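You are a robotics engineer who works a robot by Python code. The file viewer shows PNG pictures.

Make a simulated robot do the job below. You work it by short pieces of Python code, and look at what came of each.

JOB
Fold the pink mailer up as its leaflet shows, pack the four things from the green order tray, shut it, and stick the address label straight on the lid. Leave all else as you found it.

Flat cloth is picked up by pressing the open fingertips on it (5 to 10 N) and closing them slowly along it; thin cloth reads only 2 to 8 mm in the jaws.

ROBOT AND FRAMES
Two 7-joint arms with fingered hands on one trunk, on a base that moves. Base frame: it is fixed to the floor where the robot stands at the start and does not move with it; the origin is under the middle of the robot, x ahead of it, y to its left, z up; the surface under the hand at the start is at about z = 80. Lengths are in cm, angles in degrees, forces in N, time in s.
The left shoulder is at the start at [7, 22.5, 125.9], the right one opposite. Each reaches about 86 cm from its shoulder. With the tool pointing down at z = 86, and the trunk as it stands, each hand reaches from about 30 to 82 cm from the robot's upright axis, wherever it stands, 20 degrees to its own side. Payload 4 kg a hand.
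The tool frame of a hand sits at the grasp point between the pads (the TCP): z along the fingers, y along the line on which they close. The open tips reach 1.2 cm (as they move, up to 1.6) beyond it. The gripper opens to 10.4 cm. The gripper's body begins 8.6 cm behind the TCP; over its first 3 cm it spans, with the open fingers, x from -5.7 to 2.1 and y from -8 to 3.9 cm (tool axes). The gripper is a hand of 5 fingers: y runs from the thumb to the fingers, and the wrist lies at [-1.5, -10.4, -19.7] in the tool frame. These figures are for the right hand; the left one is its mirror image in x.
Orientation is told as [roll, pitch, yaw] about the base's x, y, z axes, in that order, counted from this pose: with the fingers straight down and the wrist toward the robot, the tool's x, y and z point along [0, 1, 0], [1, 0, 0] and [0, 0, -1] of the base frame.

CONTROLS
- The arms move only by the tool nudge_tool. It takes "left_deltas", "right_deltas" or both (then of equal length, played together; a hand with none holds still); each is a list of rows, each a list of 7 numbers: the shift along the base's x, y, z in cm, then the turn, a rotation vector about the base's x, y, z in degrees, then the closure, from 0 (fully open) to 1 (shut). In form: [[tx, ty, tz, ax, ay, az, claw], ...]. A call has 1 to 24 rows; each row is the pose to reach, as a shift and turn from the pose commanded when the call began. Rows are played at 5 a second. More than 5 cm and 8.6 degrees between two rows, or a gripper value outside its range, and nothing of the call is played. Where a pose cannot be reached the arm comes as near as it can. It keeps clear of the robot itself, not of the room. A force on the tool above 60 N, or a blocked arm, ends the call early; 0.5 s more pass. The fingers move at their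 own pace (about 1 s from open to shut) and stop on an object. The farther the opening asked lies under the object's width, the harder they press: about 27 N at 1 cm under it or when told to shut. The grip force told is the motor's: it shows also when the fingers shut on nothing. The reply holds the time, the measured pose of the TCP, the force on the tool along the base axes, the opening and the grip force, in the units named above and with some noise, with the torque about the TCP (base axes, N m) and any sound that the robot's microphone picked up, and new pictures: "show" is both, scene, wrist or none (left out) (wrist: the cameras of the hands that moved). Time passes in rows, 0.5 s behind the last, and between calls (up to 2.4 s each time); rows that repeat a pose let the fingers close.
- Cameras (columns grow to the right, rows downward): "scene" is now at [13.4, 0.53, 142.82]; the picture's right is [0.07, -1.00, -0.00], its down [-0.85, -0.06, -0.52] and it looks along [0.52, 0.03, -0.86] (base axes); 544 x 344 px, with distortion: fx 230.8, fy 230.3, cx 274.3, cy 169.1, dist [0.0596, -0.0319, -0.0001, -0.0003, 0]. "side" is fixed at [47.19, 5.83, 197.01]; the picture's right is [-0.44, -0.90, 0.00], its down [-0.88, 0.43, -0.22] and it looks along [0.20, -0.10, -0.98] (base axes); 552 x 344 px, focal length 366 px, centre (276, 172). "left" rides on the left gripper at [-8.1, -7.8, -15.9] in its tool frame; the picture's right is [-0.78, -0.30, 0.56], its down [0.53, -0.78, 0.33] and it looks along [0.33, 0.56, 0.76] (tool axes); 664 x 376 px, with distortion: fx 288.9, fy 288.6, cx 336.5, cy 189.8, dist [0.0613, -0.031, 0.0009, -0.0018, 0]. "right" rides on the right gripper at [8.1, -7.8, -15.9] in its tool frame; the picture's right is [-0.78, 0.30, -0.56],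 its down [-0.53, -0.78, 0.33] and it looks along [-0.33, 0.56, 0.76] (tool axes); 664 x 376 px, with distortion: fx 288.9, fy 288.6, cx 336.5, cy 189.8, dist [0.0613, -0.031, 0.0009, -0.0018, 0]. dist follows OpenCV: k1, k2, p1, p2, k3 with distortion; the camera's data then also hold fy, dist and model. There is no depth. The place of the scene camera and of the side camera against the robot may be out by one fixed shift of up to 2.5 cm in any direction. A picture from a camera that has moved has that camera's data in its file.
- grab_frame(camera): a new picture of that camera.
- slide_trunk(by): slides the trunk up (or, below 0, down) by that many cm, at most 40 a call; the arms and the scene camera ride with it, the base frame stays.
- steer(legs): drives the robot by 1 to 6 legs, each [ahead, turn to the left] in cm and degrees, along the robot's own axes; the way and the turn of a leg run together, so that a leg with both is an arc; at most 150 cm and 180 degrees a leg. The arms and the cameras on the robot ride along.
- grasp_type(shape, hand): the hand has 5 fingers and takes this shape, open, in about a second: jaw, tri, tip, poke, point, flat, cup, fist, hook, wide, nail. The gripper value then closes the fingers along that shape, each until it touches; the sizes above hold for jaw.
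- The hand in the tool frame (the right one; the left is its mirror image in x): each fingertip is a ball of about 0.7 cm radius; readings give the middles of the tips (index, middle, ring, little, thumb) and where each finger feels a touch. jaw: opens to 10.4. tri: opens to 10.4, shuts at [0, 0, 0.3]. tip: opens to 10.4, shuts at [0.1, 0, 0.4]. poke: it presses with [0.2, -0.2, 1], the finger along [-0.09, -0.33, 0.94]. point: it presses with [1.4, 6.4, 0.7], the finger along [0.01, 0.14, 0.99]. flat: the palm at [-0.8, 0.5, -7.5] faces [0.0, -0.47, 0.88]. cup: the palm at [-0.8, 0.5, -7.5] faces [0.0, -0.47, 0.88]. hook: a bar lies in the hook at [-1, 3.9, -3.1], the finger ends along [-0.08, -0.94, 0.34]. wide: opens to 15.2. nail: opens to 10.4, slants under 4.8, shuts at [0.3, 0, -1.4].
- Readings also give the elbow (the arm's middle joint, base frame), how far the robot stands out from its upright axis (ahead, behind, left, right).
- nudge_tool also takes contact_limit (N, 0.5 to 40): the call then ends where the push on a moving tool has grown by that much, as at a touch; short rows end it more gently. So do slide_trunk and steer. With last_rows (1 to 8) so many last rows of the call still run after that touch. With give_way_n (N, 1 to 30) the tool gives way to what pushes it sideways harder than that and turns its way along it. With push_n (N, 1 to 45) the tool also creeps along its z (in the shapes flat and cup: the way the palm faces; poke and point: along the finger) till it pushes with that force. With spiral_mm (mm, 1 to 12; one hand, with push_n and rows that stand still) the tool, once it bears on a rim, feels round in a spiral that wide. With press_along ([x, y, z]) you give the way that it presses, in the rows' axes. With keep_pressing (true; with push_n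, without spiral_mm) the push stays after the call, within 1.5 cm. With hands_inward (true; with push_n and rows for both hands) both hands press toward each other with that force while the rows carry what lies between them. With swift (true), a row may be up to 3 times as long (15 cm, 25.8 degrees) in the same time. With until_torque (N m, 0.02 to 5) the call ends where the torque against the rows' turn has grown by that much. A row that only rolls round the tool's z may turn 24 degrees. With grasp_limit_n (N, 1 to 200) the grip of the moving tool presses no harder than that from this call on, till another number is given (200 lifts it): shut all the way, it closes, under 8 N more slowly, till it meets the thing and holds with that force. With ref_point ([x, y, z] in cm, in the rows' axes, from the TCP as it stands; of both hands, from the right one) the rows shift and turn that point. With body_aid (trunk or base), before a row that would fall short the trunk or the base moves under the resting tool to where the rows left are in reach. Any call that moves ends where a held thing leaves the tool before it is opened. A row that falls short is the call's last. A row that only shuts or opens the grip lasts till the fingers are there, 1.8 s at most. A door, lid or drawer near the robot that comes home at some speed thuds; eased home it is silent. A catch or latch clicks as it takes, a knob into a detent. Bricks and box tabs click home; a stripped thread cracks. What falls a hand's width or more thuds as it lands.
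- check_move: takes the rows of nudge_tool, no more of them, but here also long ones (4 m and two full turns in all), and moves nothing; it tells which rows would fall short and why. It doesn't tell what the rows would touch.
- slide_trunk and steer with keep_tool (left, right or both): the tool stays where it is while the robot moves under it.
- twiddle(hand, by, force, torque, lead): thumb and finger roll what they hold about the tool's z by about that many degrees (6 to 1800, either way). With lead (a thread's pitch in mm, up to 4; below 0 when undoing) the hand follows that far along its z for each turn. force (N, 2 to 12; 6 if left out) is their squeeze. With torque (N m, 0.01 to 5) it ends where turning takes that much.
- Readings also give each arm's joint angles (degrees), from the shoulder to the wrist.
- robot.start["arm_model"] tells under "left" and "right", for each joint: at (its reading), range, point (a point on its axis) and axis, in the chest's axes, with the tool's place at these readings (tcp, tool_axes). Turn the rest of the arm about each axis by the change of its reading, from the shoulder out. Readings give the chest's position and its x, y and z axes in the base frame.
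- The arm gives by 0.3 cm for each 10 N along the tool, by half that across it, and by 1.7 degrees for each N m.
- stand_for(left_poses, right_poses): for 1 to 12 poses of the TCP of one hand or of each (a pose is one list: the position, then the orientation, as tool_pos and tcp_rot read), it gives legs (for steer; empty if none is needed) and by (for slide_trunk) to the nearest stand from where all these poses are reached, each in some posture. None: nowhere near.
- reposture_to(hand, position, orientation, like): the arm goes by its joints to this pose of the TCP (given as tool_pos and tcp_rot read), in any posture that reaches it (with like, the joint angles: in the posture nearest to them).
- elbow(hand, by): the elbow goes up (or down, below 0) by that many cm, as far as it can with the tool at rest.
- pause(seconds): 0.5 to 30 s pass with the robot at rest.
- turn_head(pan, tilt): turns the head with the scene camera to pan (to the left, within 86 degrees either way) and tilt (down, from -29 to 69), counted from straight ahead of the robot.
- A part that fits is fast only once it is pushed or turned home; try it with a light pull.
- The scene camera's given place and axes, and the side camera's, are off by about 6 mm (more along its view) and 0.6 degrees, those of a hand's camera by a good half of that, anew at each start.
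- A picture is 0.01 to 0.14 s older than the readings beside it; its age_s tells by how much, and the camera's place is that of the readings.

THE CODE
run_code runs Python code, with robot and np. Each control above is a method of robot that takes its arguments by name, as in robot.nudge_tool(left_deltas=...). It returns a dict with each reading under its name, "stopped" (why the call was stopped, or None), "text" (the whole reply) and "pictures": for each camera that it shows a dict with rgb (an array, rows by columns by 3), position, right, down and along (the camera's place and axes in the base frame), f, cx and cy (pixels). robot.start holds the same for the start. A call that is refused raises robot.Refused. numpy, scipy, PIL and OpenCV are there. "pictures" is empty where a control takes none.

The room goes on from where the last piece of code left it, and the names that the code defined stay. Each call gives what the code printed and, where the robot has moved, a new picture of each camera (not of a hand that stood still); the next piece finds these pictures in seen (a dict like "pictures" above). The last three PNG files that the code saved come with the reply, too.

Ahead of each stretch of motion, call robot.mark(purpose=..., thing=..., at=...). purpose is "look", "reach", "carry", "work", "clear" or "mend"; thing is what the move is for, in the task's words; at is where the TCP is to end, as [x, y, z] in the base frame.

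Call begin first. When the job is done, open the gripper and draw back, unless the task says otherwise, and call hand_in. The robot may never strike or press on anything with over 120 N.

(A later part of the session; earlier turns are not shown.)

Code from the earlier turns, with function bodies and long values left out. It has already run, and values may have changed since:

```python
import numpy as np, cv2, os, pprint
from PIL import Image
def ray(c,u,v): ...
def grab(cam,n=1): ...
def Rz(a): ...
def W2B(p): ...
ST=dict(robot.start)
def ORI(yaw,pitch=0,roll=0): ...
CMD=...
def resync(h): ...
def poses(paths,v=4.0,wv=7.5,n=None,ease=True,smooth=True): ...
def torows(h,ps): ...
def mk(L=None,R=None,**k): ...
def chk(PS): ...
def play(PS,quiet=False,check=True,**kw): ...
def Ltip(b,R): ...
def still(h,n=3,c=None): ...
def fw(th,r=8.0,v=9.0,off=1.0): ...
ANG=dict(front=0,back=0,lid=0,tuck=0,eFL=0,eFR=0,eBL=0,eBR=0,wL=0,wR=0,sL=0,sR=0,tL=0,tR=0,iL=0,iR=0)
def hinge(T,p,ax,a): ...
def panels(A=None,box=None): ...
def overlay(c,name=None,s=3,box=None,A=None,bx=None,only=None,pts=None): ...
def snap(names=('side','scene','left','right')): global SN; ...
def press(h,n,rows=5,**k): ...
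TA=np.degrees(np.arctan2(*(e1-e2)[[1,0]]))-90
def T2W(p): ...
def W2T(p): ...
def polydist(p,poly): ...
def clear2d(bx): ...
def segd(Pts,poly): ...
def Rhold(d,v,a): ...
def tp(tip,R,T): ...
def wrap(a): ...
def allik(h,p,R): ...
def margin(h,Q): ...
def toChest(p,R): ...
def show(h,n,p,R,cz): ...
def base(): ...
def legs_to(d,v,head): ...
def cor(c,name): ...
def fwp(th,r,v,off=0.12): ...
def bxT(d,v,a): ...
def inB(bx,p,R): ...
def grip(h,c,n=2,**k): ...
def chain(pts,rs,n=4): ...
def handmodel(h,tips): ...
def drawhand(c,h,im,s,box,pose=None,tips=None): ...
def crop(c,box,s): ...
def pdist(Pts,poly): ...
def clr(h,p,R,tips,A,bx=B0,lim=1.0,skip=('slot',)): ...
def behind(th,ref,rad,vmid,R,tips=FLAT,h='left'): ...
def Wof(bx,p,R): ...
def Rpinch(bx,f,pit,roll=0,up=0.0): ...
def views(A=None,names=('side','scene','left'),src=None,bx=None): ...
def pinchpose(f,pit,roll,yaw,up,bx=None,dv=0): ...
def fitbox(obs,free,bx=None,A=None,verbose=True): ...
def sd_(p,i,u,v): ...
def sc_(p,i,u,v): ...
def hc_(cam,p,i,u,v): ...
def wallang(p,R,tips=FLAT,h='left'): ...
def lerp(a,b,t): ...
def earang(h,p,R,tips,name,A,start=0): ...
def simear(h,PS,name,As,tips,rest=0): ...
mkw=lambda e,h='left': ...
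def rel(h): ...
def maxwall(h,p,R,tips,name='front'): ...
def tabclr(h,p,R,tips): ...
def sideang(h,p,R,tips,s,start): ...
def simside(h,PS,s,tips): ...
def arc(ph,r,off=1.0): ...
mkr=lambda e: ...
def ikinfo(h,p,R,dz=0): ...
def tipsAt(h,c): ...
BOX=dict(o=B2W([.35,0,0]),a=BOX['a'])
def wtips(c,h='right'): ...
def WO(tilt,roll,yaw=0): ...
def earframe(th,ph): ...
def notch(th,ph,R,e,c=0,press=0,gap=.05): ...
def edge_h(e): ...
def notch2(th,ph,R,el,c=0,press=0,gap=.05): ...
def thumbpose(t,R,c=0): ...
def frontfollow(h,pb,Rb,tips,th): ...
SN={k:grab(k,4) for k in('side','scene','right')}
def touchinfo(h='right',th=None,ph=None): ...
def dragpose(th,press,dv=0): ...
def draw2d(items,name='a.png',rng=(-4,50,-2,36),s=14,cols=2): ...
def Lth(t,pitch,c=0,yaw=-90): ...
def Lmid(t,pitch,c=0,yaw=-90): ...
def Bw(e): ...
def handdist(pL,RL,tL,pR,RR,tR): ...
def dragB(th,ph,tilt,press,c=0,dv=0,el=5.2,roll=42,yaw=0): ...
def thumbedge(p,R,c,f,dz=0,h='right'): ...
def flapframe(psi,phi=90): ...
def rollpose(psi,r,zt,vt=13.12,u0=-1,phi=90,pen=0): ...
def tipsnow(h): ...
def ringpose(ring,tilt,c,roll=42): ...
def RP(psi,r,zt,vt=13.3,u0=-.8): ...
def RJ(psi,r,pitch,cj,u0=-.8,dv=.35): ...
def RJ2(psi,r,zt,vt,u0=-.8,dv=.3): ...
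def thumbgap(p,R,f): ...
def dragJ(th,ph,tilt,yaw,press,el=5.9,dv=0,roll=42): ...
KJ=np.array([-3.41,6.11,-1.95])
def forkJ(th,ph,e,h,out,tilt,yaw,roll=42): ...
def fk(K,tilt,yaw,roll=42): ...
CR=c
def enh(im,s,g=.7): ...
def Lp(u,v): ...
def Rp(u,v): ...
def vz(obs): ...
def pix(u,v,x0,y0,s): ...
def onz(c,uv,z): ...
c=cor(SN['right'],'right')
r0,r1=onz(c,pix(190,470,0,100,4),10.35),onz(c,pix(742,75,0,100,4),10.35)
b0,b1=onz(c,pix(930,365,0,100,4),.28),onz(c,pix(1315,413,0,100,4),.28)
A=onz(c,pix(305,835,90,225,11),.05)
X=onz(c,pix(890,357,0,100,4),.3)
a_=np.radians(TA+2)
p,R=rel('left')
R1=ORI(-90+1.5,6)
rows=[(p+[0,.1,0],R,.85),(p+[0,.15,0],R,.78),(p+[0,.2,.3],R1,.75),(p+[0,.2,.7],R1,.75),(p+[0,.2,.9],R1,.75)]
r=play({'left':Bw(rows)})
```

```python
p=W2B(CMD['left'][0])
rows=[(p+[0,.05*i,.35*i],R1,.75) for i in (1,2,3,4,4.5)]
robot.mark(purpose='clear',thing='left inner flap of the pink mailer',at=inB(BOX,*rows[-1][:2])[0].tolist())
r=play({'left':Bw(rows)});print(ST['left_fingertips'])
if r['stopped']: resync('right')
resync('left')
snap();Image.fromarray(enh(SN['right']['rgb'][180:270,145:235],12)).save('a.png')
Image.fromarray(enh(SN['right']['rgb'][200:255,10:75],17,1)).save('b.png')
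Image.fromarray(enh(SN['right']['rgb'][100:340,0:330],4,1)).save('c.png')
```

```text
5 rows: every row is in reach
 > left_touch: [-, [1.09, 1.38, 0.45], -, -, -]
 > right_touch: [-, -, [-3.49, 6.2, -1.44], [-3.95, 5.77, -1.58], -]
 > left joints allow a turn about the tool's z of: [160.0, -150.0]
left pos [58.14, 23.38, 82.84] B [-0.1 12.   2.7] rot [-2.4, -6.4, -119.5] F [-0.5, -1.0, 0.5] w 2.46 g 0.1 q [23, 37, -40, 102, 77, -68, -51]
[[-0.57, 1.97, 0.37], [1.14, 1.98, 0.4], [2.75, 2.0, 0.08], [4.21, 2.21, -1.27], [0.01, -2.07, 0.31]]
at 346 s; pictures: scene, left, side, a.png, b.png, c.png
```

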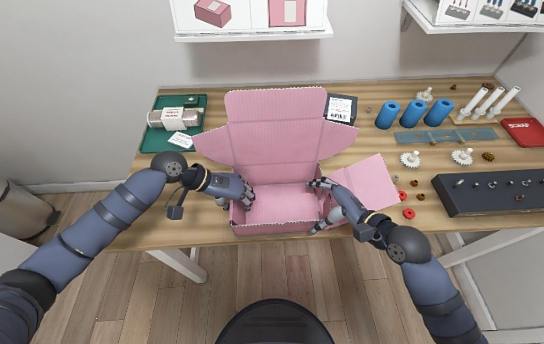

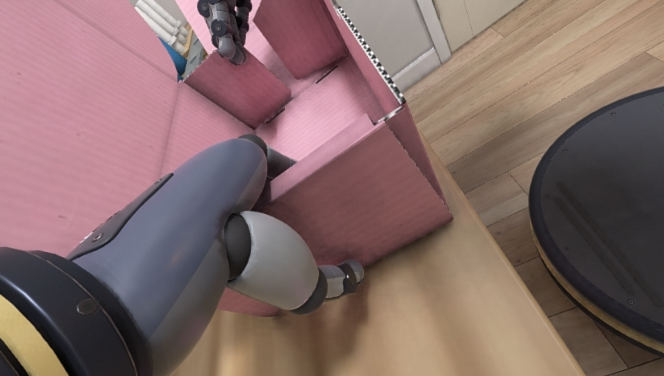

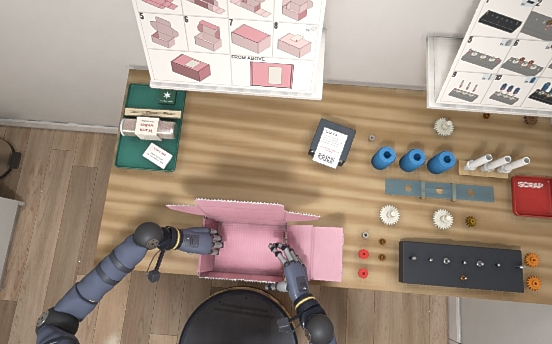

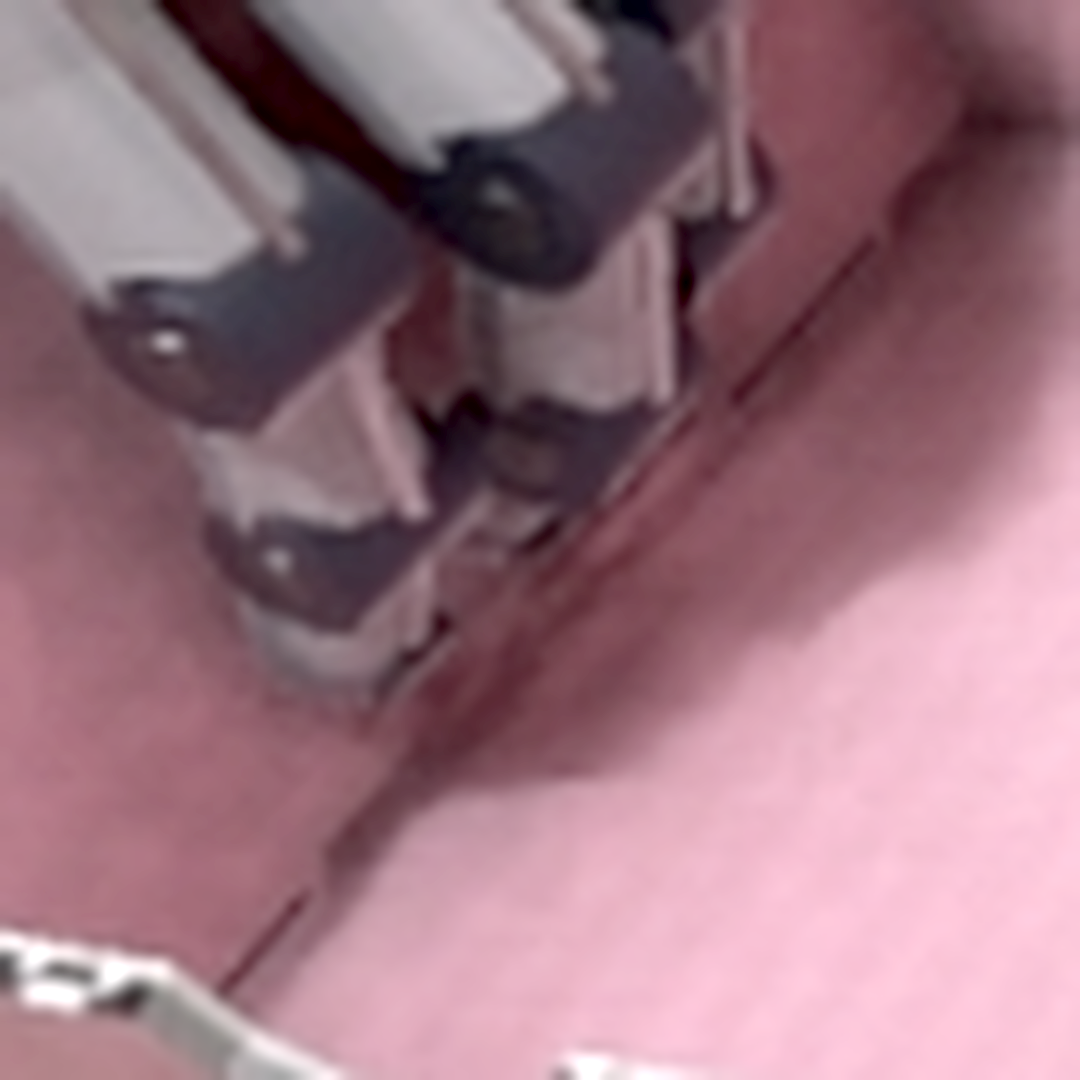

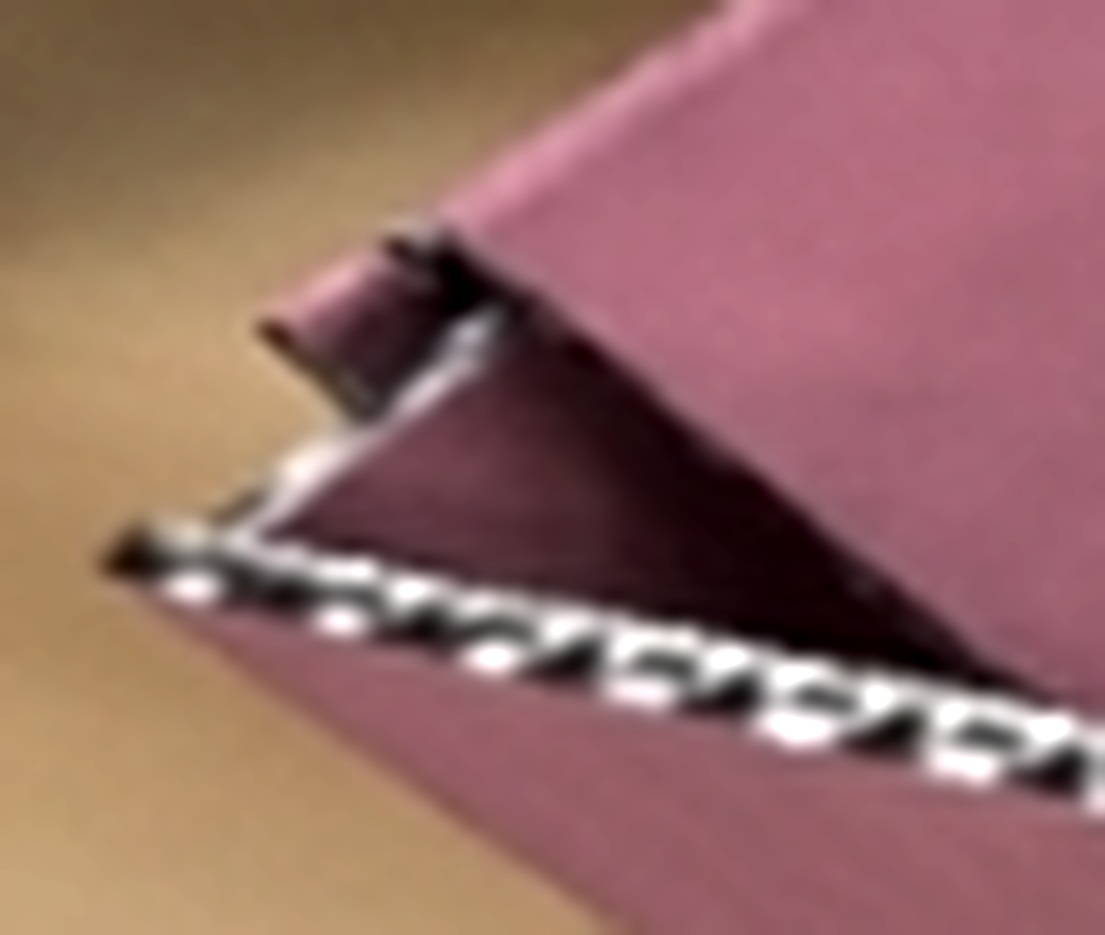

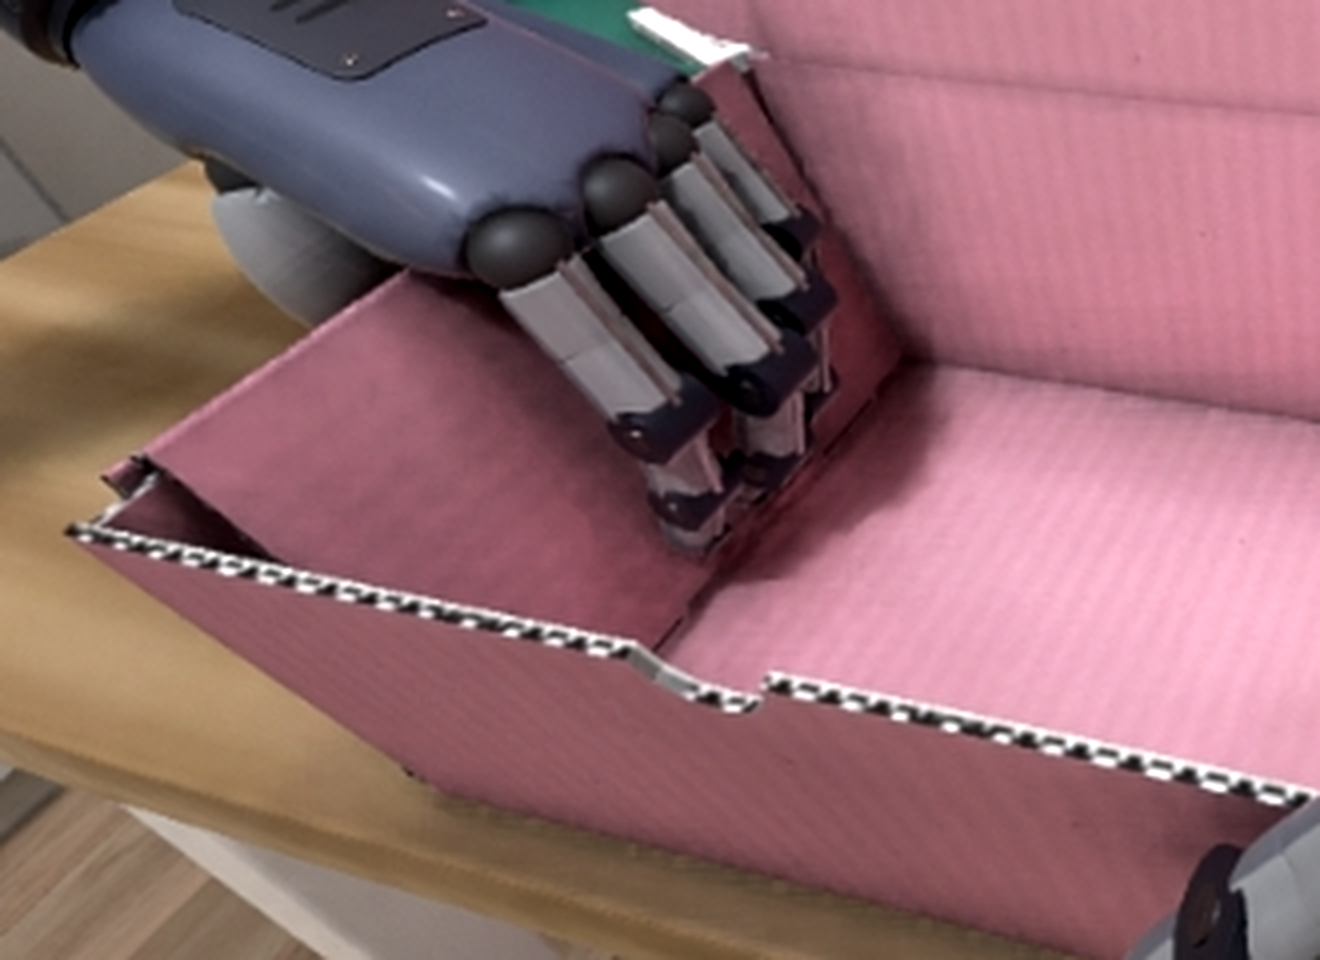

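```python
a_=TA+2.3;BOX2=dict(BOX);BOX2['a']=a_;BOX2['o']=BOX['o']+Rz(BOX['a'])@[1.3,-.2,0]
views({'front':85,'back':86,'tL':65,'iL':105,'eBR':86},names=('side','left','right'),bx=BOX2)
```

```text
at 346 s; pictures: a.png, b.png, c.png
```

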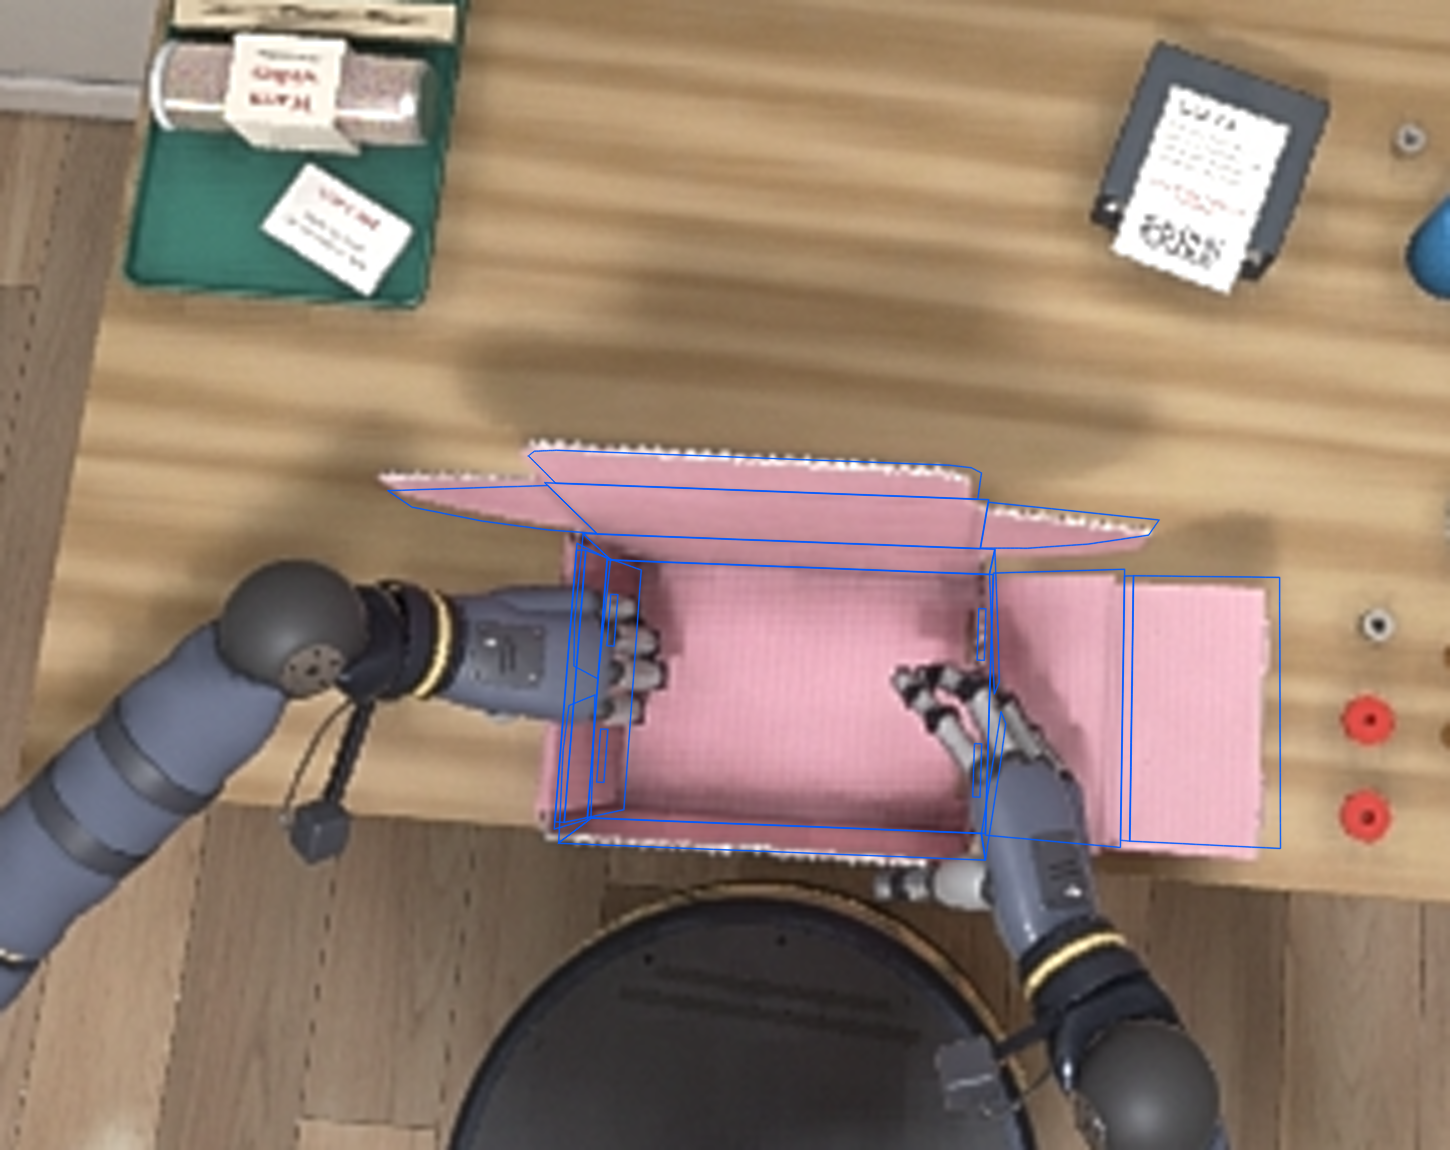

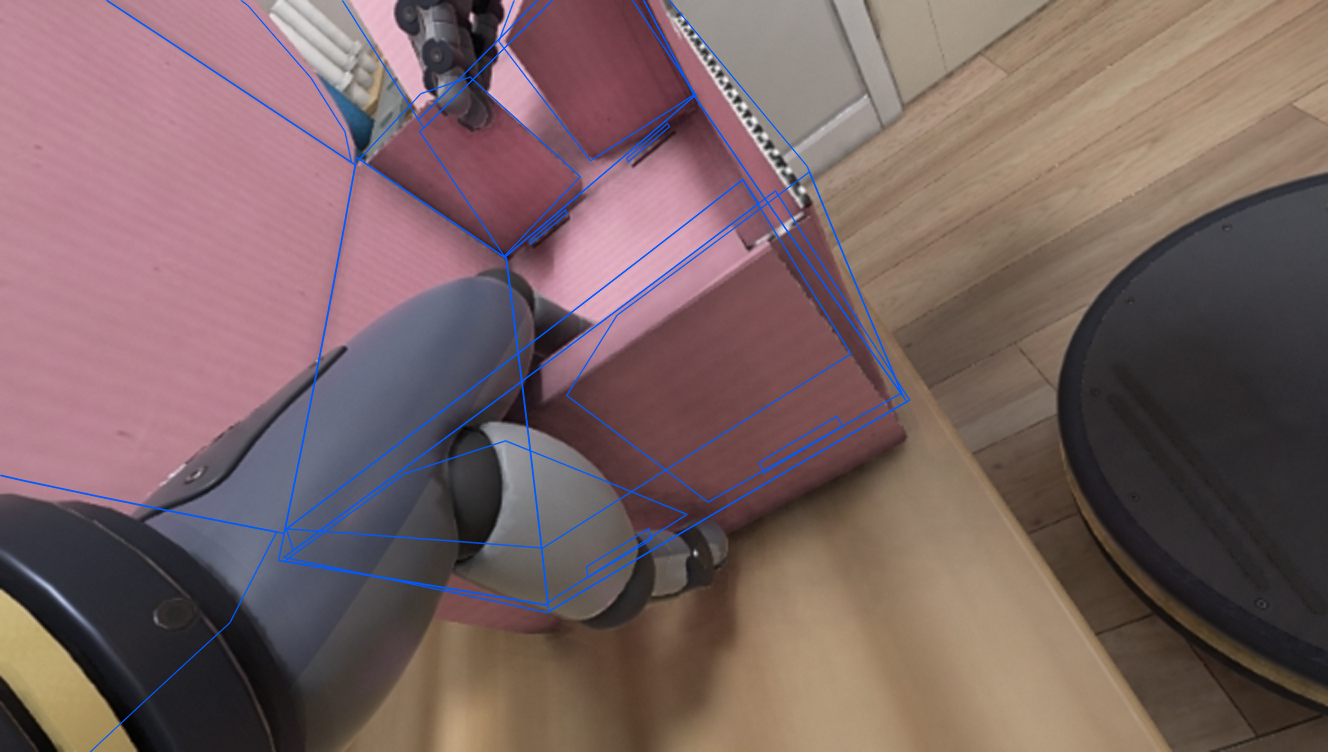

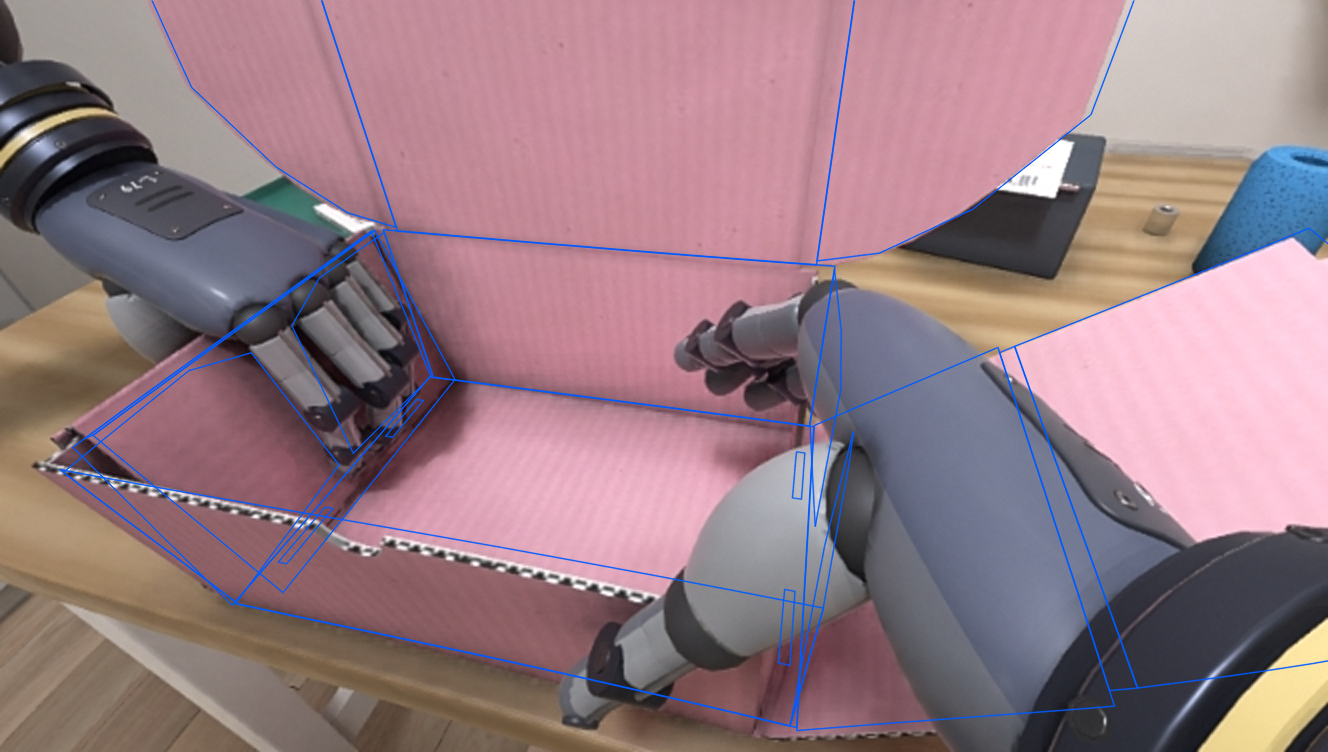

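```python
ANG.update(front=85,back=86,tL=65,iL=105,eBR=88)
obs=[sd_('iR',1,1256,858),sd_('iR',2,1266,588),sd_('front',2,548,837),sd_('wR',4,1153,527),sd_('wL',4,381,478),hc_('right','front',2,37,465),hc_('right','back',3,818,272),hc_('right','floor',1,218,598),
 hc_('left','front',2,808,207),hc_('left','sL',1,772,242),hc_('left','sL',0,905,432),hc_('left','back',3,366,160),hc_('left','slotRf','c',653,149),hc_('left','slotRb','c',551,232),hc_('left','eFR',1,595,160),hc_('left','eFR',2,505,42)]
b,a=fitbox(obs,['x','y','a','front','back','sR','sL','eFR'],bx=BOX2)
BOX.update(b);ANG.update(a)
print(rel('left')[0],rel('right')[0]);touchinfo('right',ANG['back'],88)
views(names=('left','right'))
Image.fromarray(enh(SN['left']['rgb'][0:150,170:370],6,1)).save('c.png')
```

```text
T [  9.17 -46.31   0.15] yaw-TA 0.8 {} {'front': np.float64(84.2), 'back': np.float64(86.0), 'sR': np.float64(42.2), 'sL': np.float64(88.5), 'eFR': np.float64(82.0)} res [0.1 0.1 0.4 0.2 0.1 0.3 0.3 0.4 0.2 0.2 0.3 0.4 0.1 0.1 0.1 0.2]
[-0.96 11.53  2.69] [-4.85 -7.75  8.78]
ring [-3.49, 6.2, -1.44] box [  1.22 -11.74   8.93] (' ear e,h,out', array([ 7.27,  8.34, -0.52]))
little [-3.95, 5.77, -1.58] box [  0.81 -12.14   8.63] (' ear e,h,out', array([ 7.66,  8.02, -0.12]))
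F box [1.  0.  0.6]
at 346 s; pictures: a.png, b.png, c.png
```

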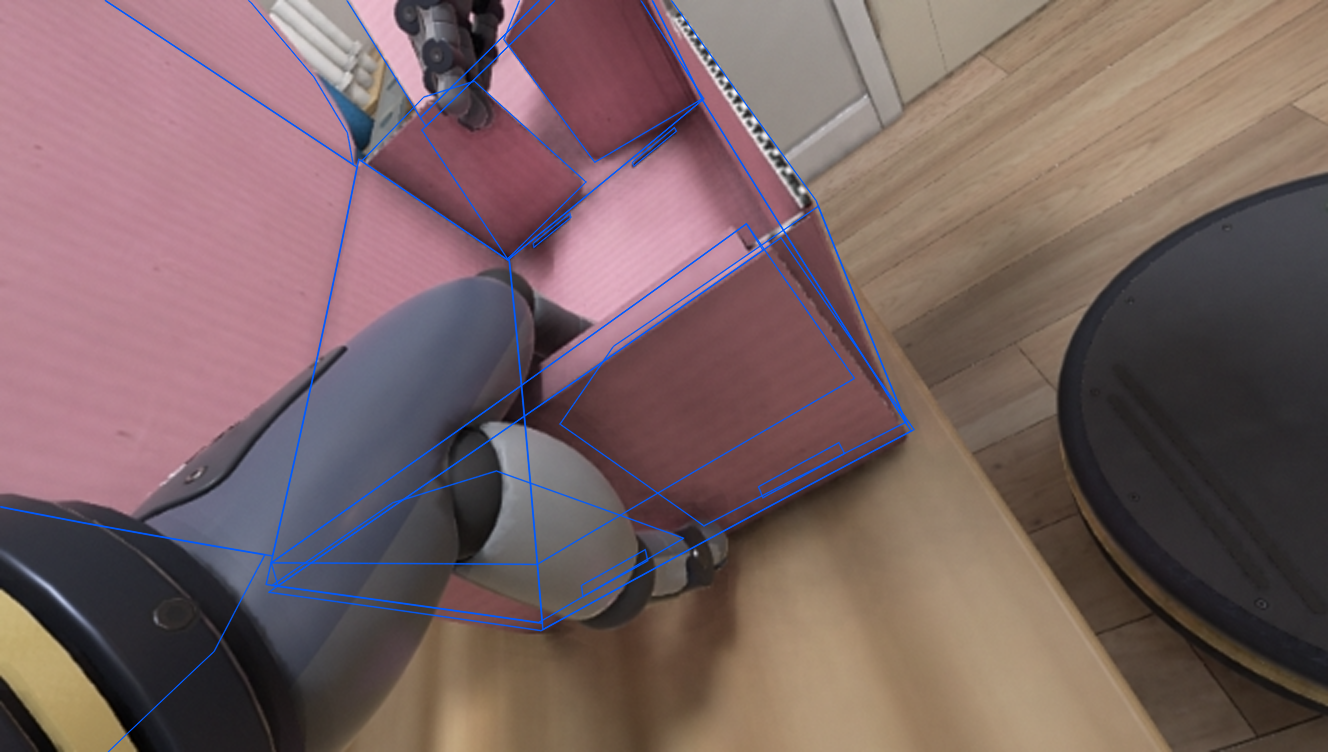

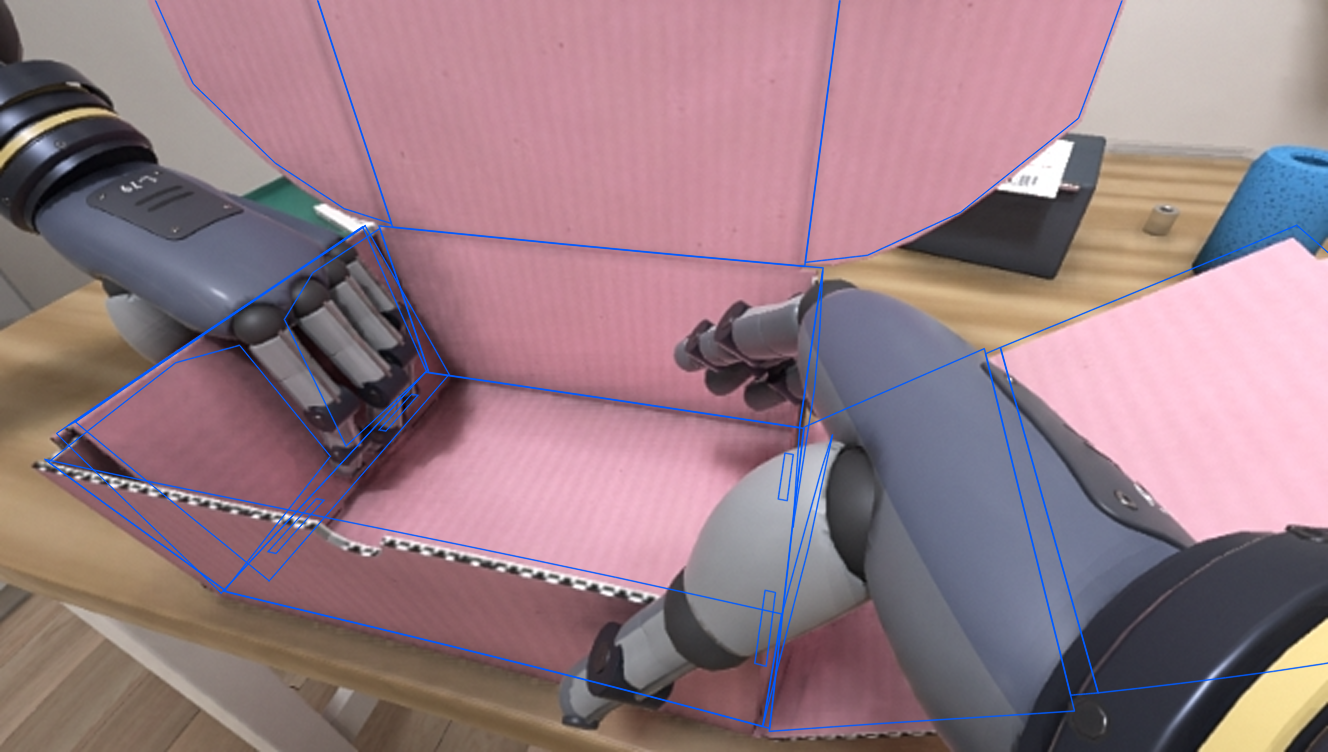

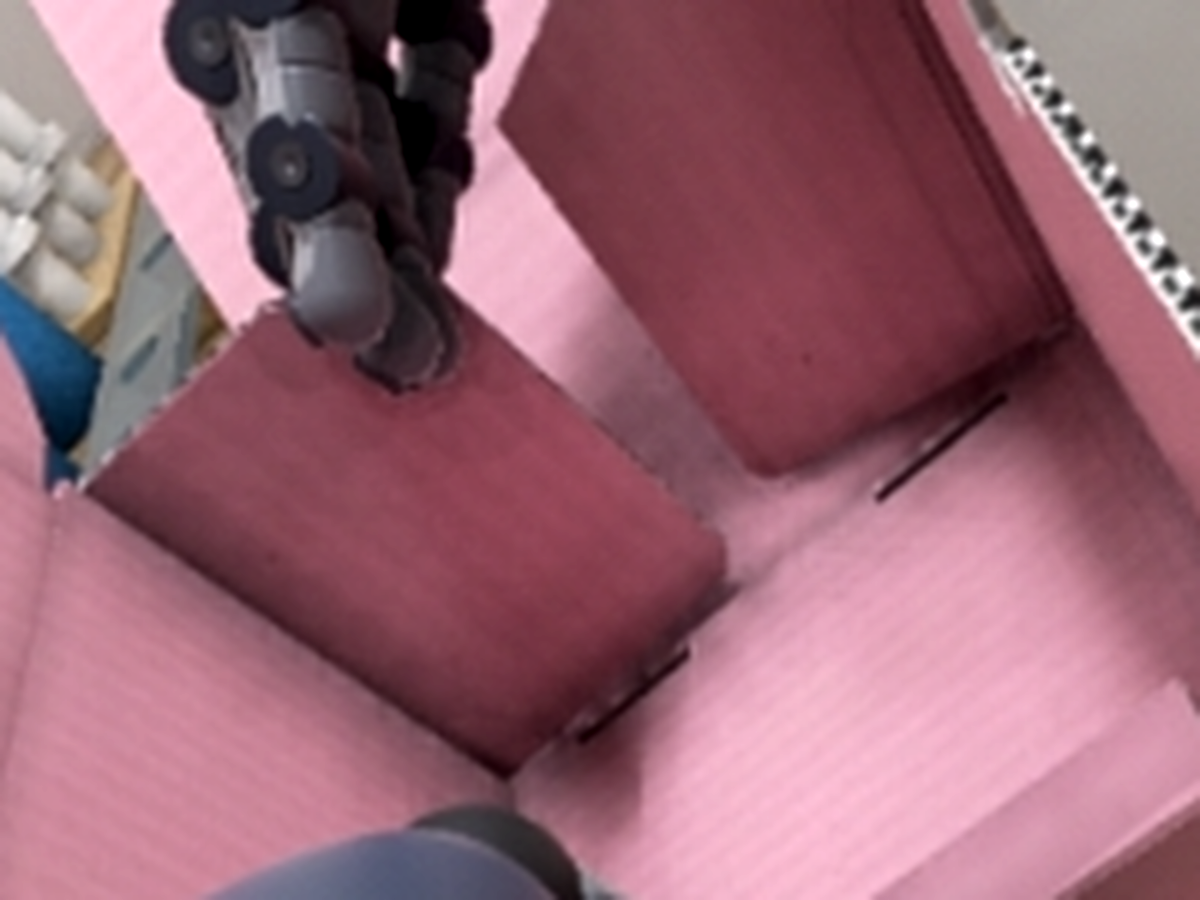

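```python
resync('right');resync('left')
p,R=rel('right');K=p+R@KJ;print(K)
e=[fk(K+[.1,0,.5],8,1),forkJ(86,88,6.3,9.45,0,-1,5),forkJ(86,88,5.7,9.3,0,-6,7),forkJ(87.5,88.5,5.7,8.95,0,-6,7.5),forkJ(91,89.5,5.7,8.85,0,-6,8)]
for q in e: print(q[0].round(2),round(thumbgap(q[0],q[1],84.2),2))
robot.mark(purpose='mend',thing='back wall of the pink mailer',at=inB(BOX,*e[-1][:2])[0].tolist())
r=play(mk(R=Bw(e),v=.7,wv=4));touchinfo('right',91,89.5)
snap();views({'back':90.5},names=('left','right'))
```

```text
[  1.01 -12.     9.33]
[-5.12 -8.27  9.8 ] 0.72
[-4.13 -8.93 10.91] 0.6
[-3.55 -9.12 11.24] 0.84
[-3.84 -9.12 10.76] 0.58
[-4.42 -9.08 10.32] 0.74
9 rows: every row is in reach
 > left_touch: [-, -, [2.8, 0.93, 0.16], -, [-0.07, -1.21, 0.3]]
 > right_touch: [-, -, [-3.37, 6.21, -2.05], [-4.04, 5.82, -1.67], -]
 > right joints allow a turn about the tool's z of: [130.0, -200.0]
right pos [45.13, 6.96, 90.55] B [-4.1 -9.2 10.4] rot [41.8, 5.7, -21.7] F [-0.7, 0.6, 4.2] w 10.14 g 0.1 q [0, 32, -13, 123, 57, -67, 32]
ring [-3.37, 6.21, -2.05] box [  2.44 -12.18   9.07] (' ear e,h,out', array([5.31, 9.06, 0.13]))
little [-4.04, 5.82, -1.67] box [  2.01 -12.48   8.38] (' ear e,h,out', array([5.74, 8.38, 0.43]))
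F box [-0.9  0.2  4.2]
at 349 s; pictures: scene, right, side, a.png, b.png
```

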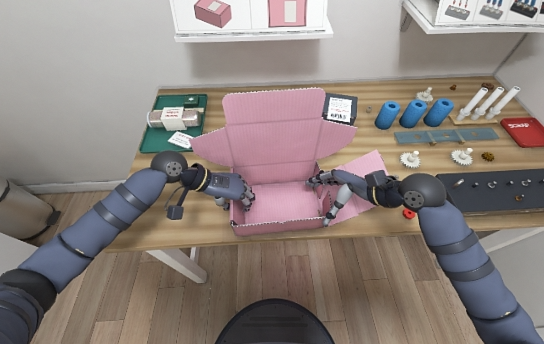

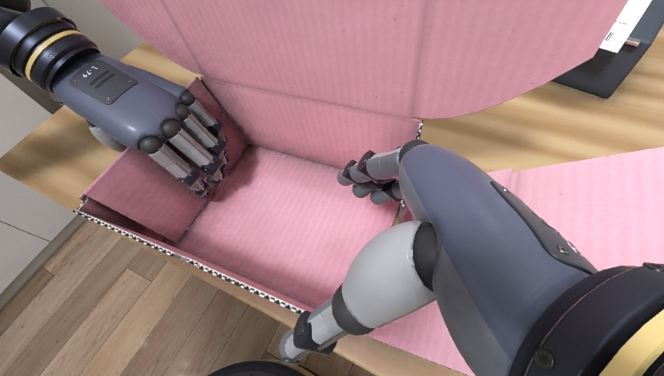

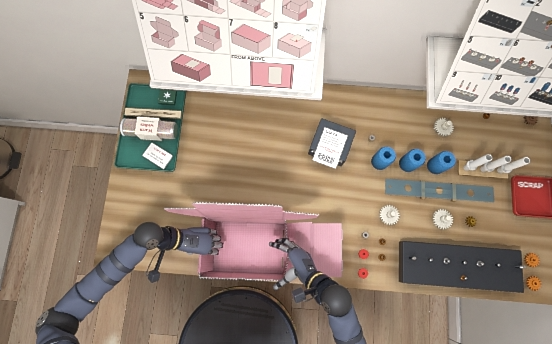

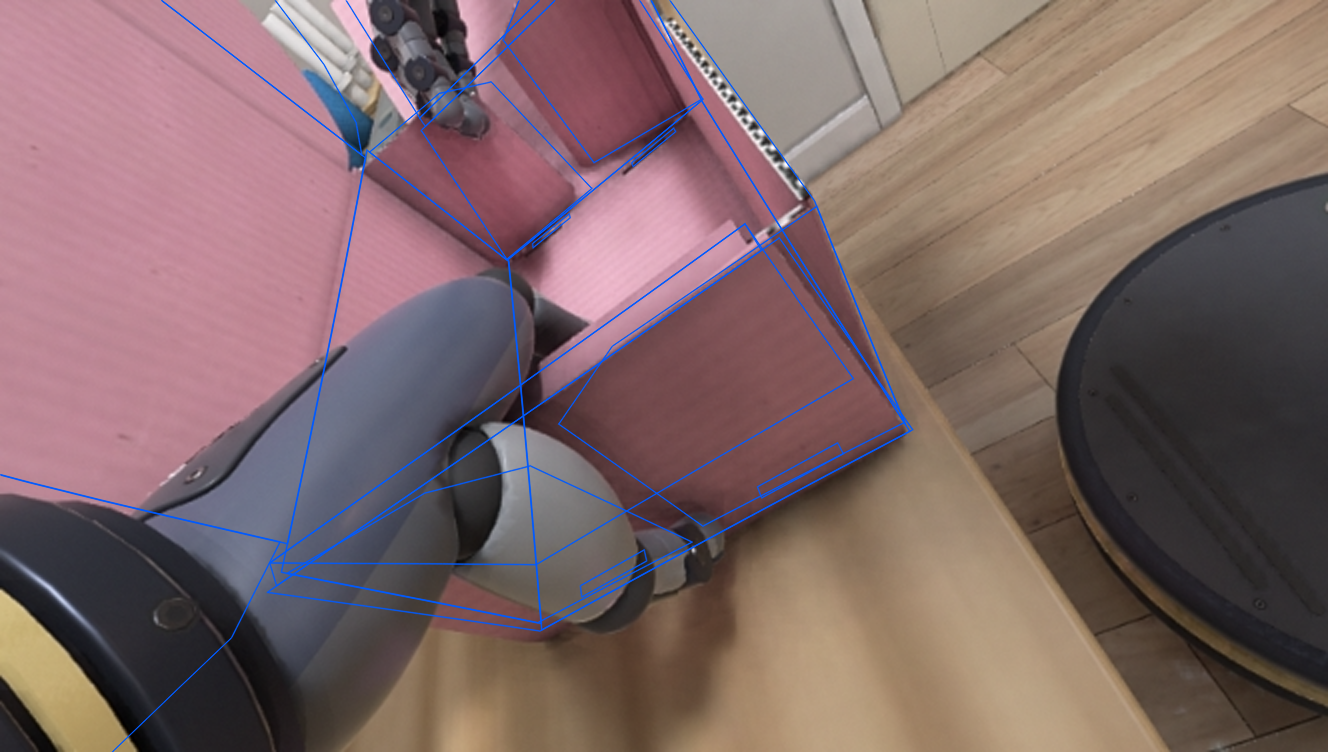

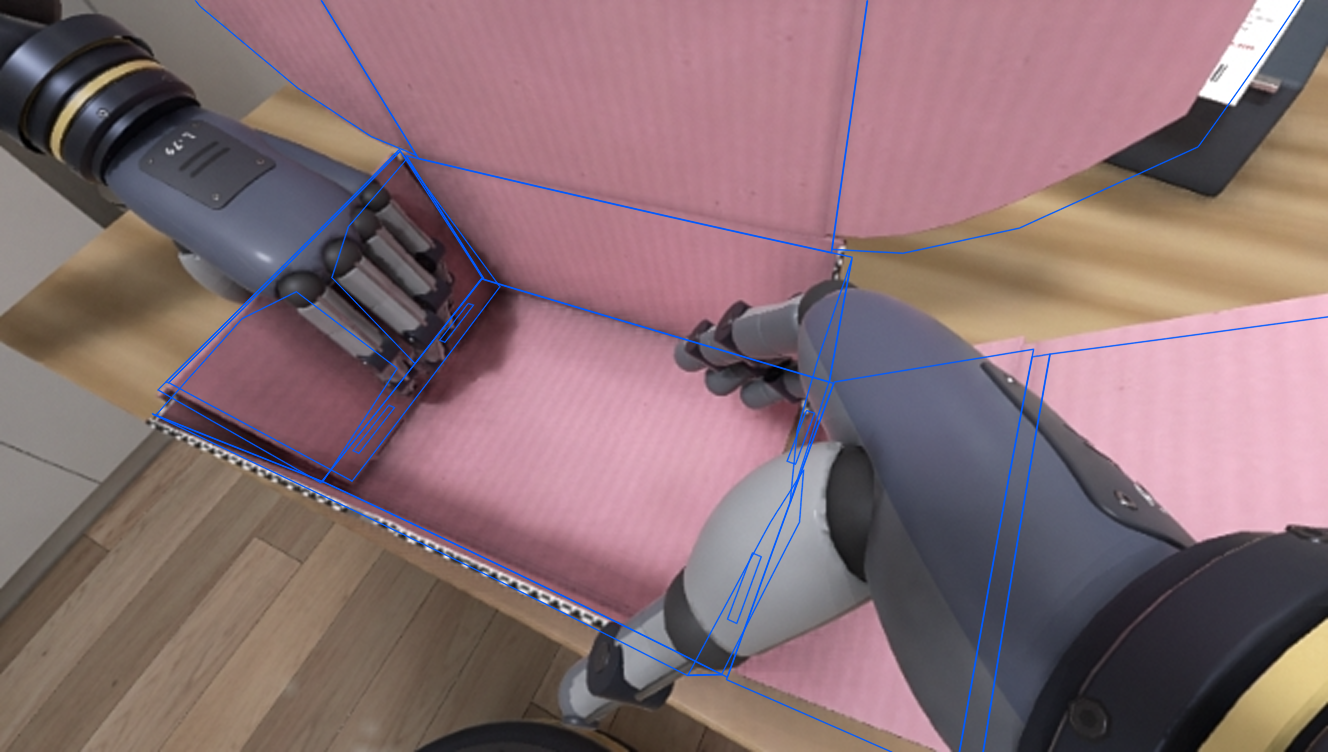

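```python
SN['right']=grab('right',6)
Image.fromarray(enh(SN['right']['rgb'][185:265,135:225],13,.8)).save('a.png')
Image.fromarray(enh(SN['right']['rgb'][175:255,65:185],10,.8)).save('b.png')
obs=[hc_('right','front',2,148,423),hc_('right','back',3,843,240),hc_('right','sL',1,160,396),hc_('right','sR',2,1025,338),
 hc_('left','front',2,806,203),hc_('left','sL',1,771,238),hc_('left','sL',0,901,430),hc_('left','back',3,360,166),hc_('left','slotRf','c',646,156),hc_('left','eFR',1,587,166),hc_('left','eFR',2,498,48)]
b,a=fitbox(obs,['x','y','a','front','back','sR','sL','eFR'])
BOX.update(b);ANG.update(a);views(names=('side',)) if 0 else None
overlay(cor(SN['right'],'right'),'c.png',s=2)
print(rel('left')[0],rel('right')[0]);touchinfo('right',ANG['back'],88)
```

```text
T [  9.45 -46.     0.15] yaw-TA 2.2 {} {'front': np.float64(84.1), 'back': np.float64(89.5), 'sR': np.float64(39.9), 'sL': np.float64(90.3), 'eFR': np.float64(79.1)} res [0.4 0.1 0.2 0.1 0.2 0.2 0.4 0.2 0.1 0.1 0.2]
[-0.93 11.33  2.79] [-4.67 -9.37 10.4 ]
ring [-3.37, 6.21, -2.05] box [  1.83 -12.53   9.07] (' ear e,h,out', array([6.15, 8.92, 0.32]))
little [-4.04, 5.82, -1.67] box [  1.4  -12.83   8.38] (' ear e,h,out', array([6.59, 8.23, 0.6 ]))
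F box [-0.9  0.2  4.2]
at 349 s; pictures: a.png, b.png, c.png
```

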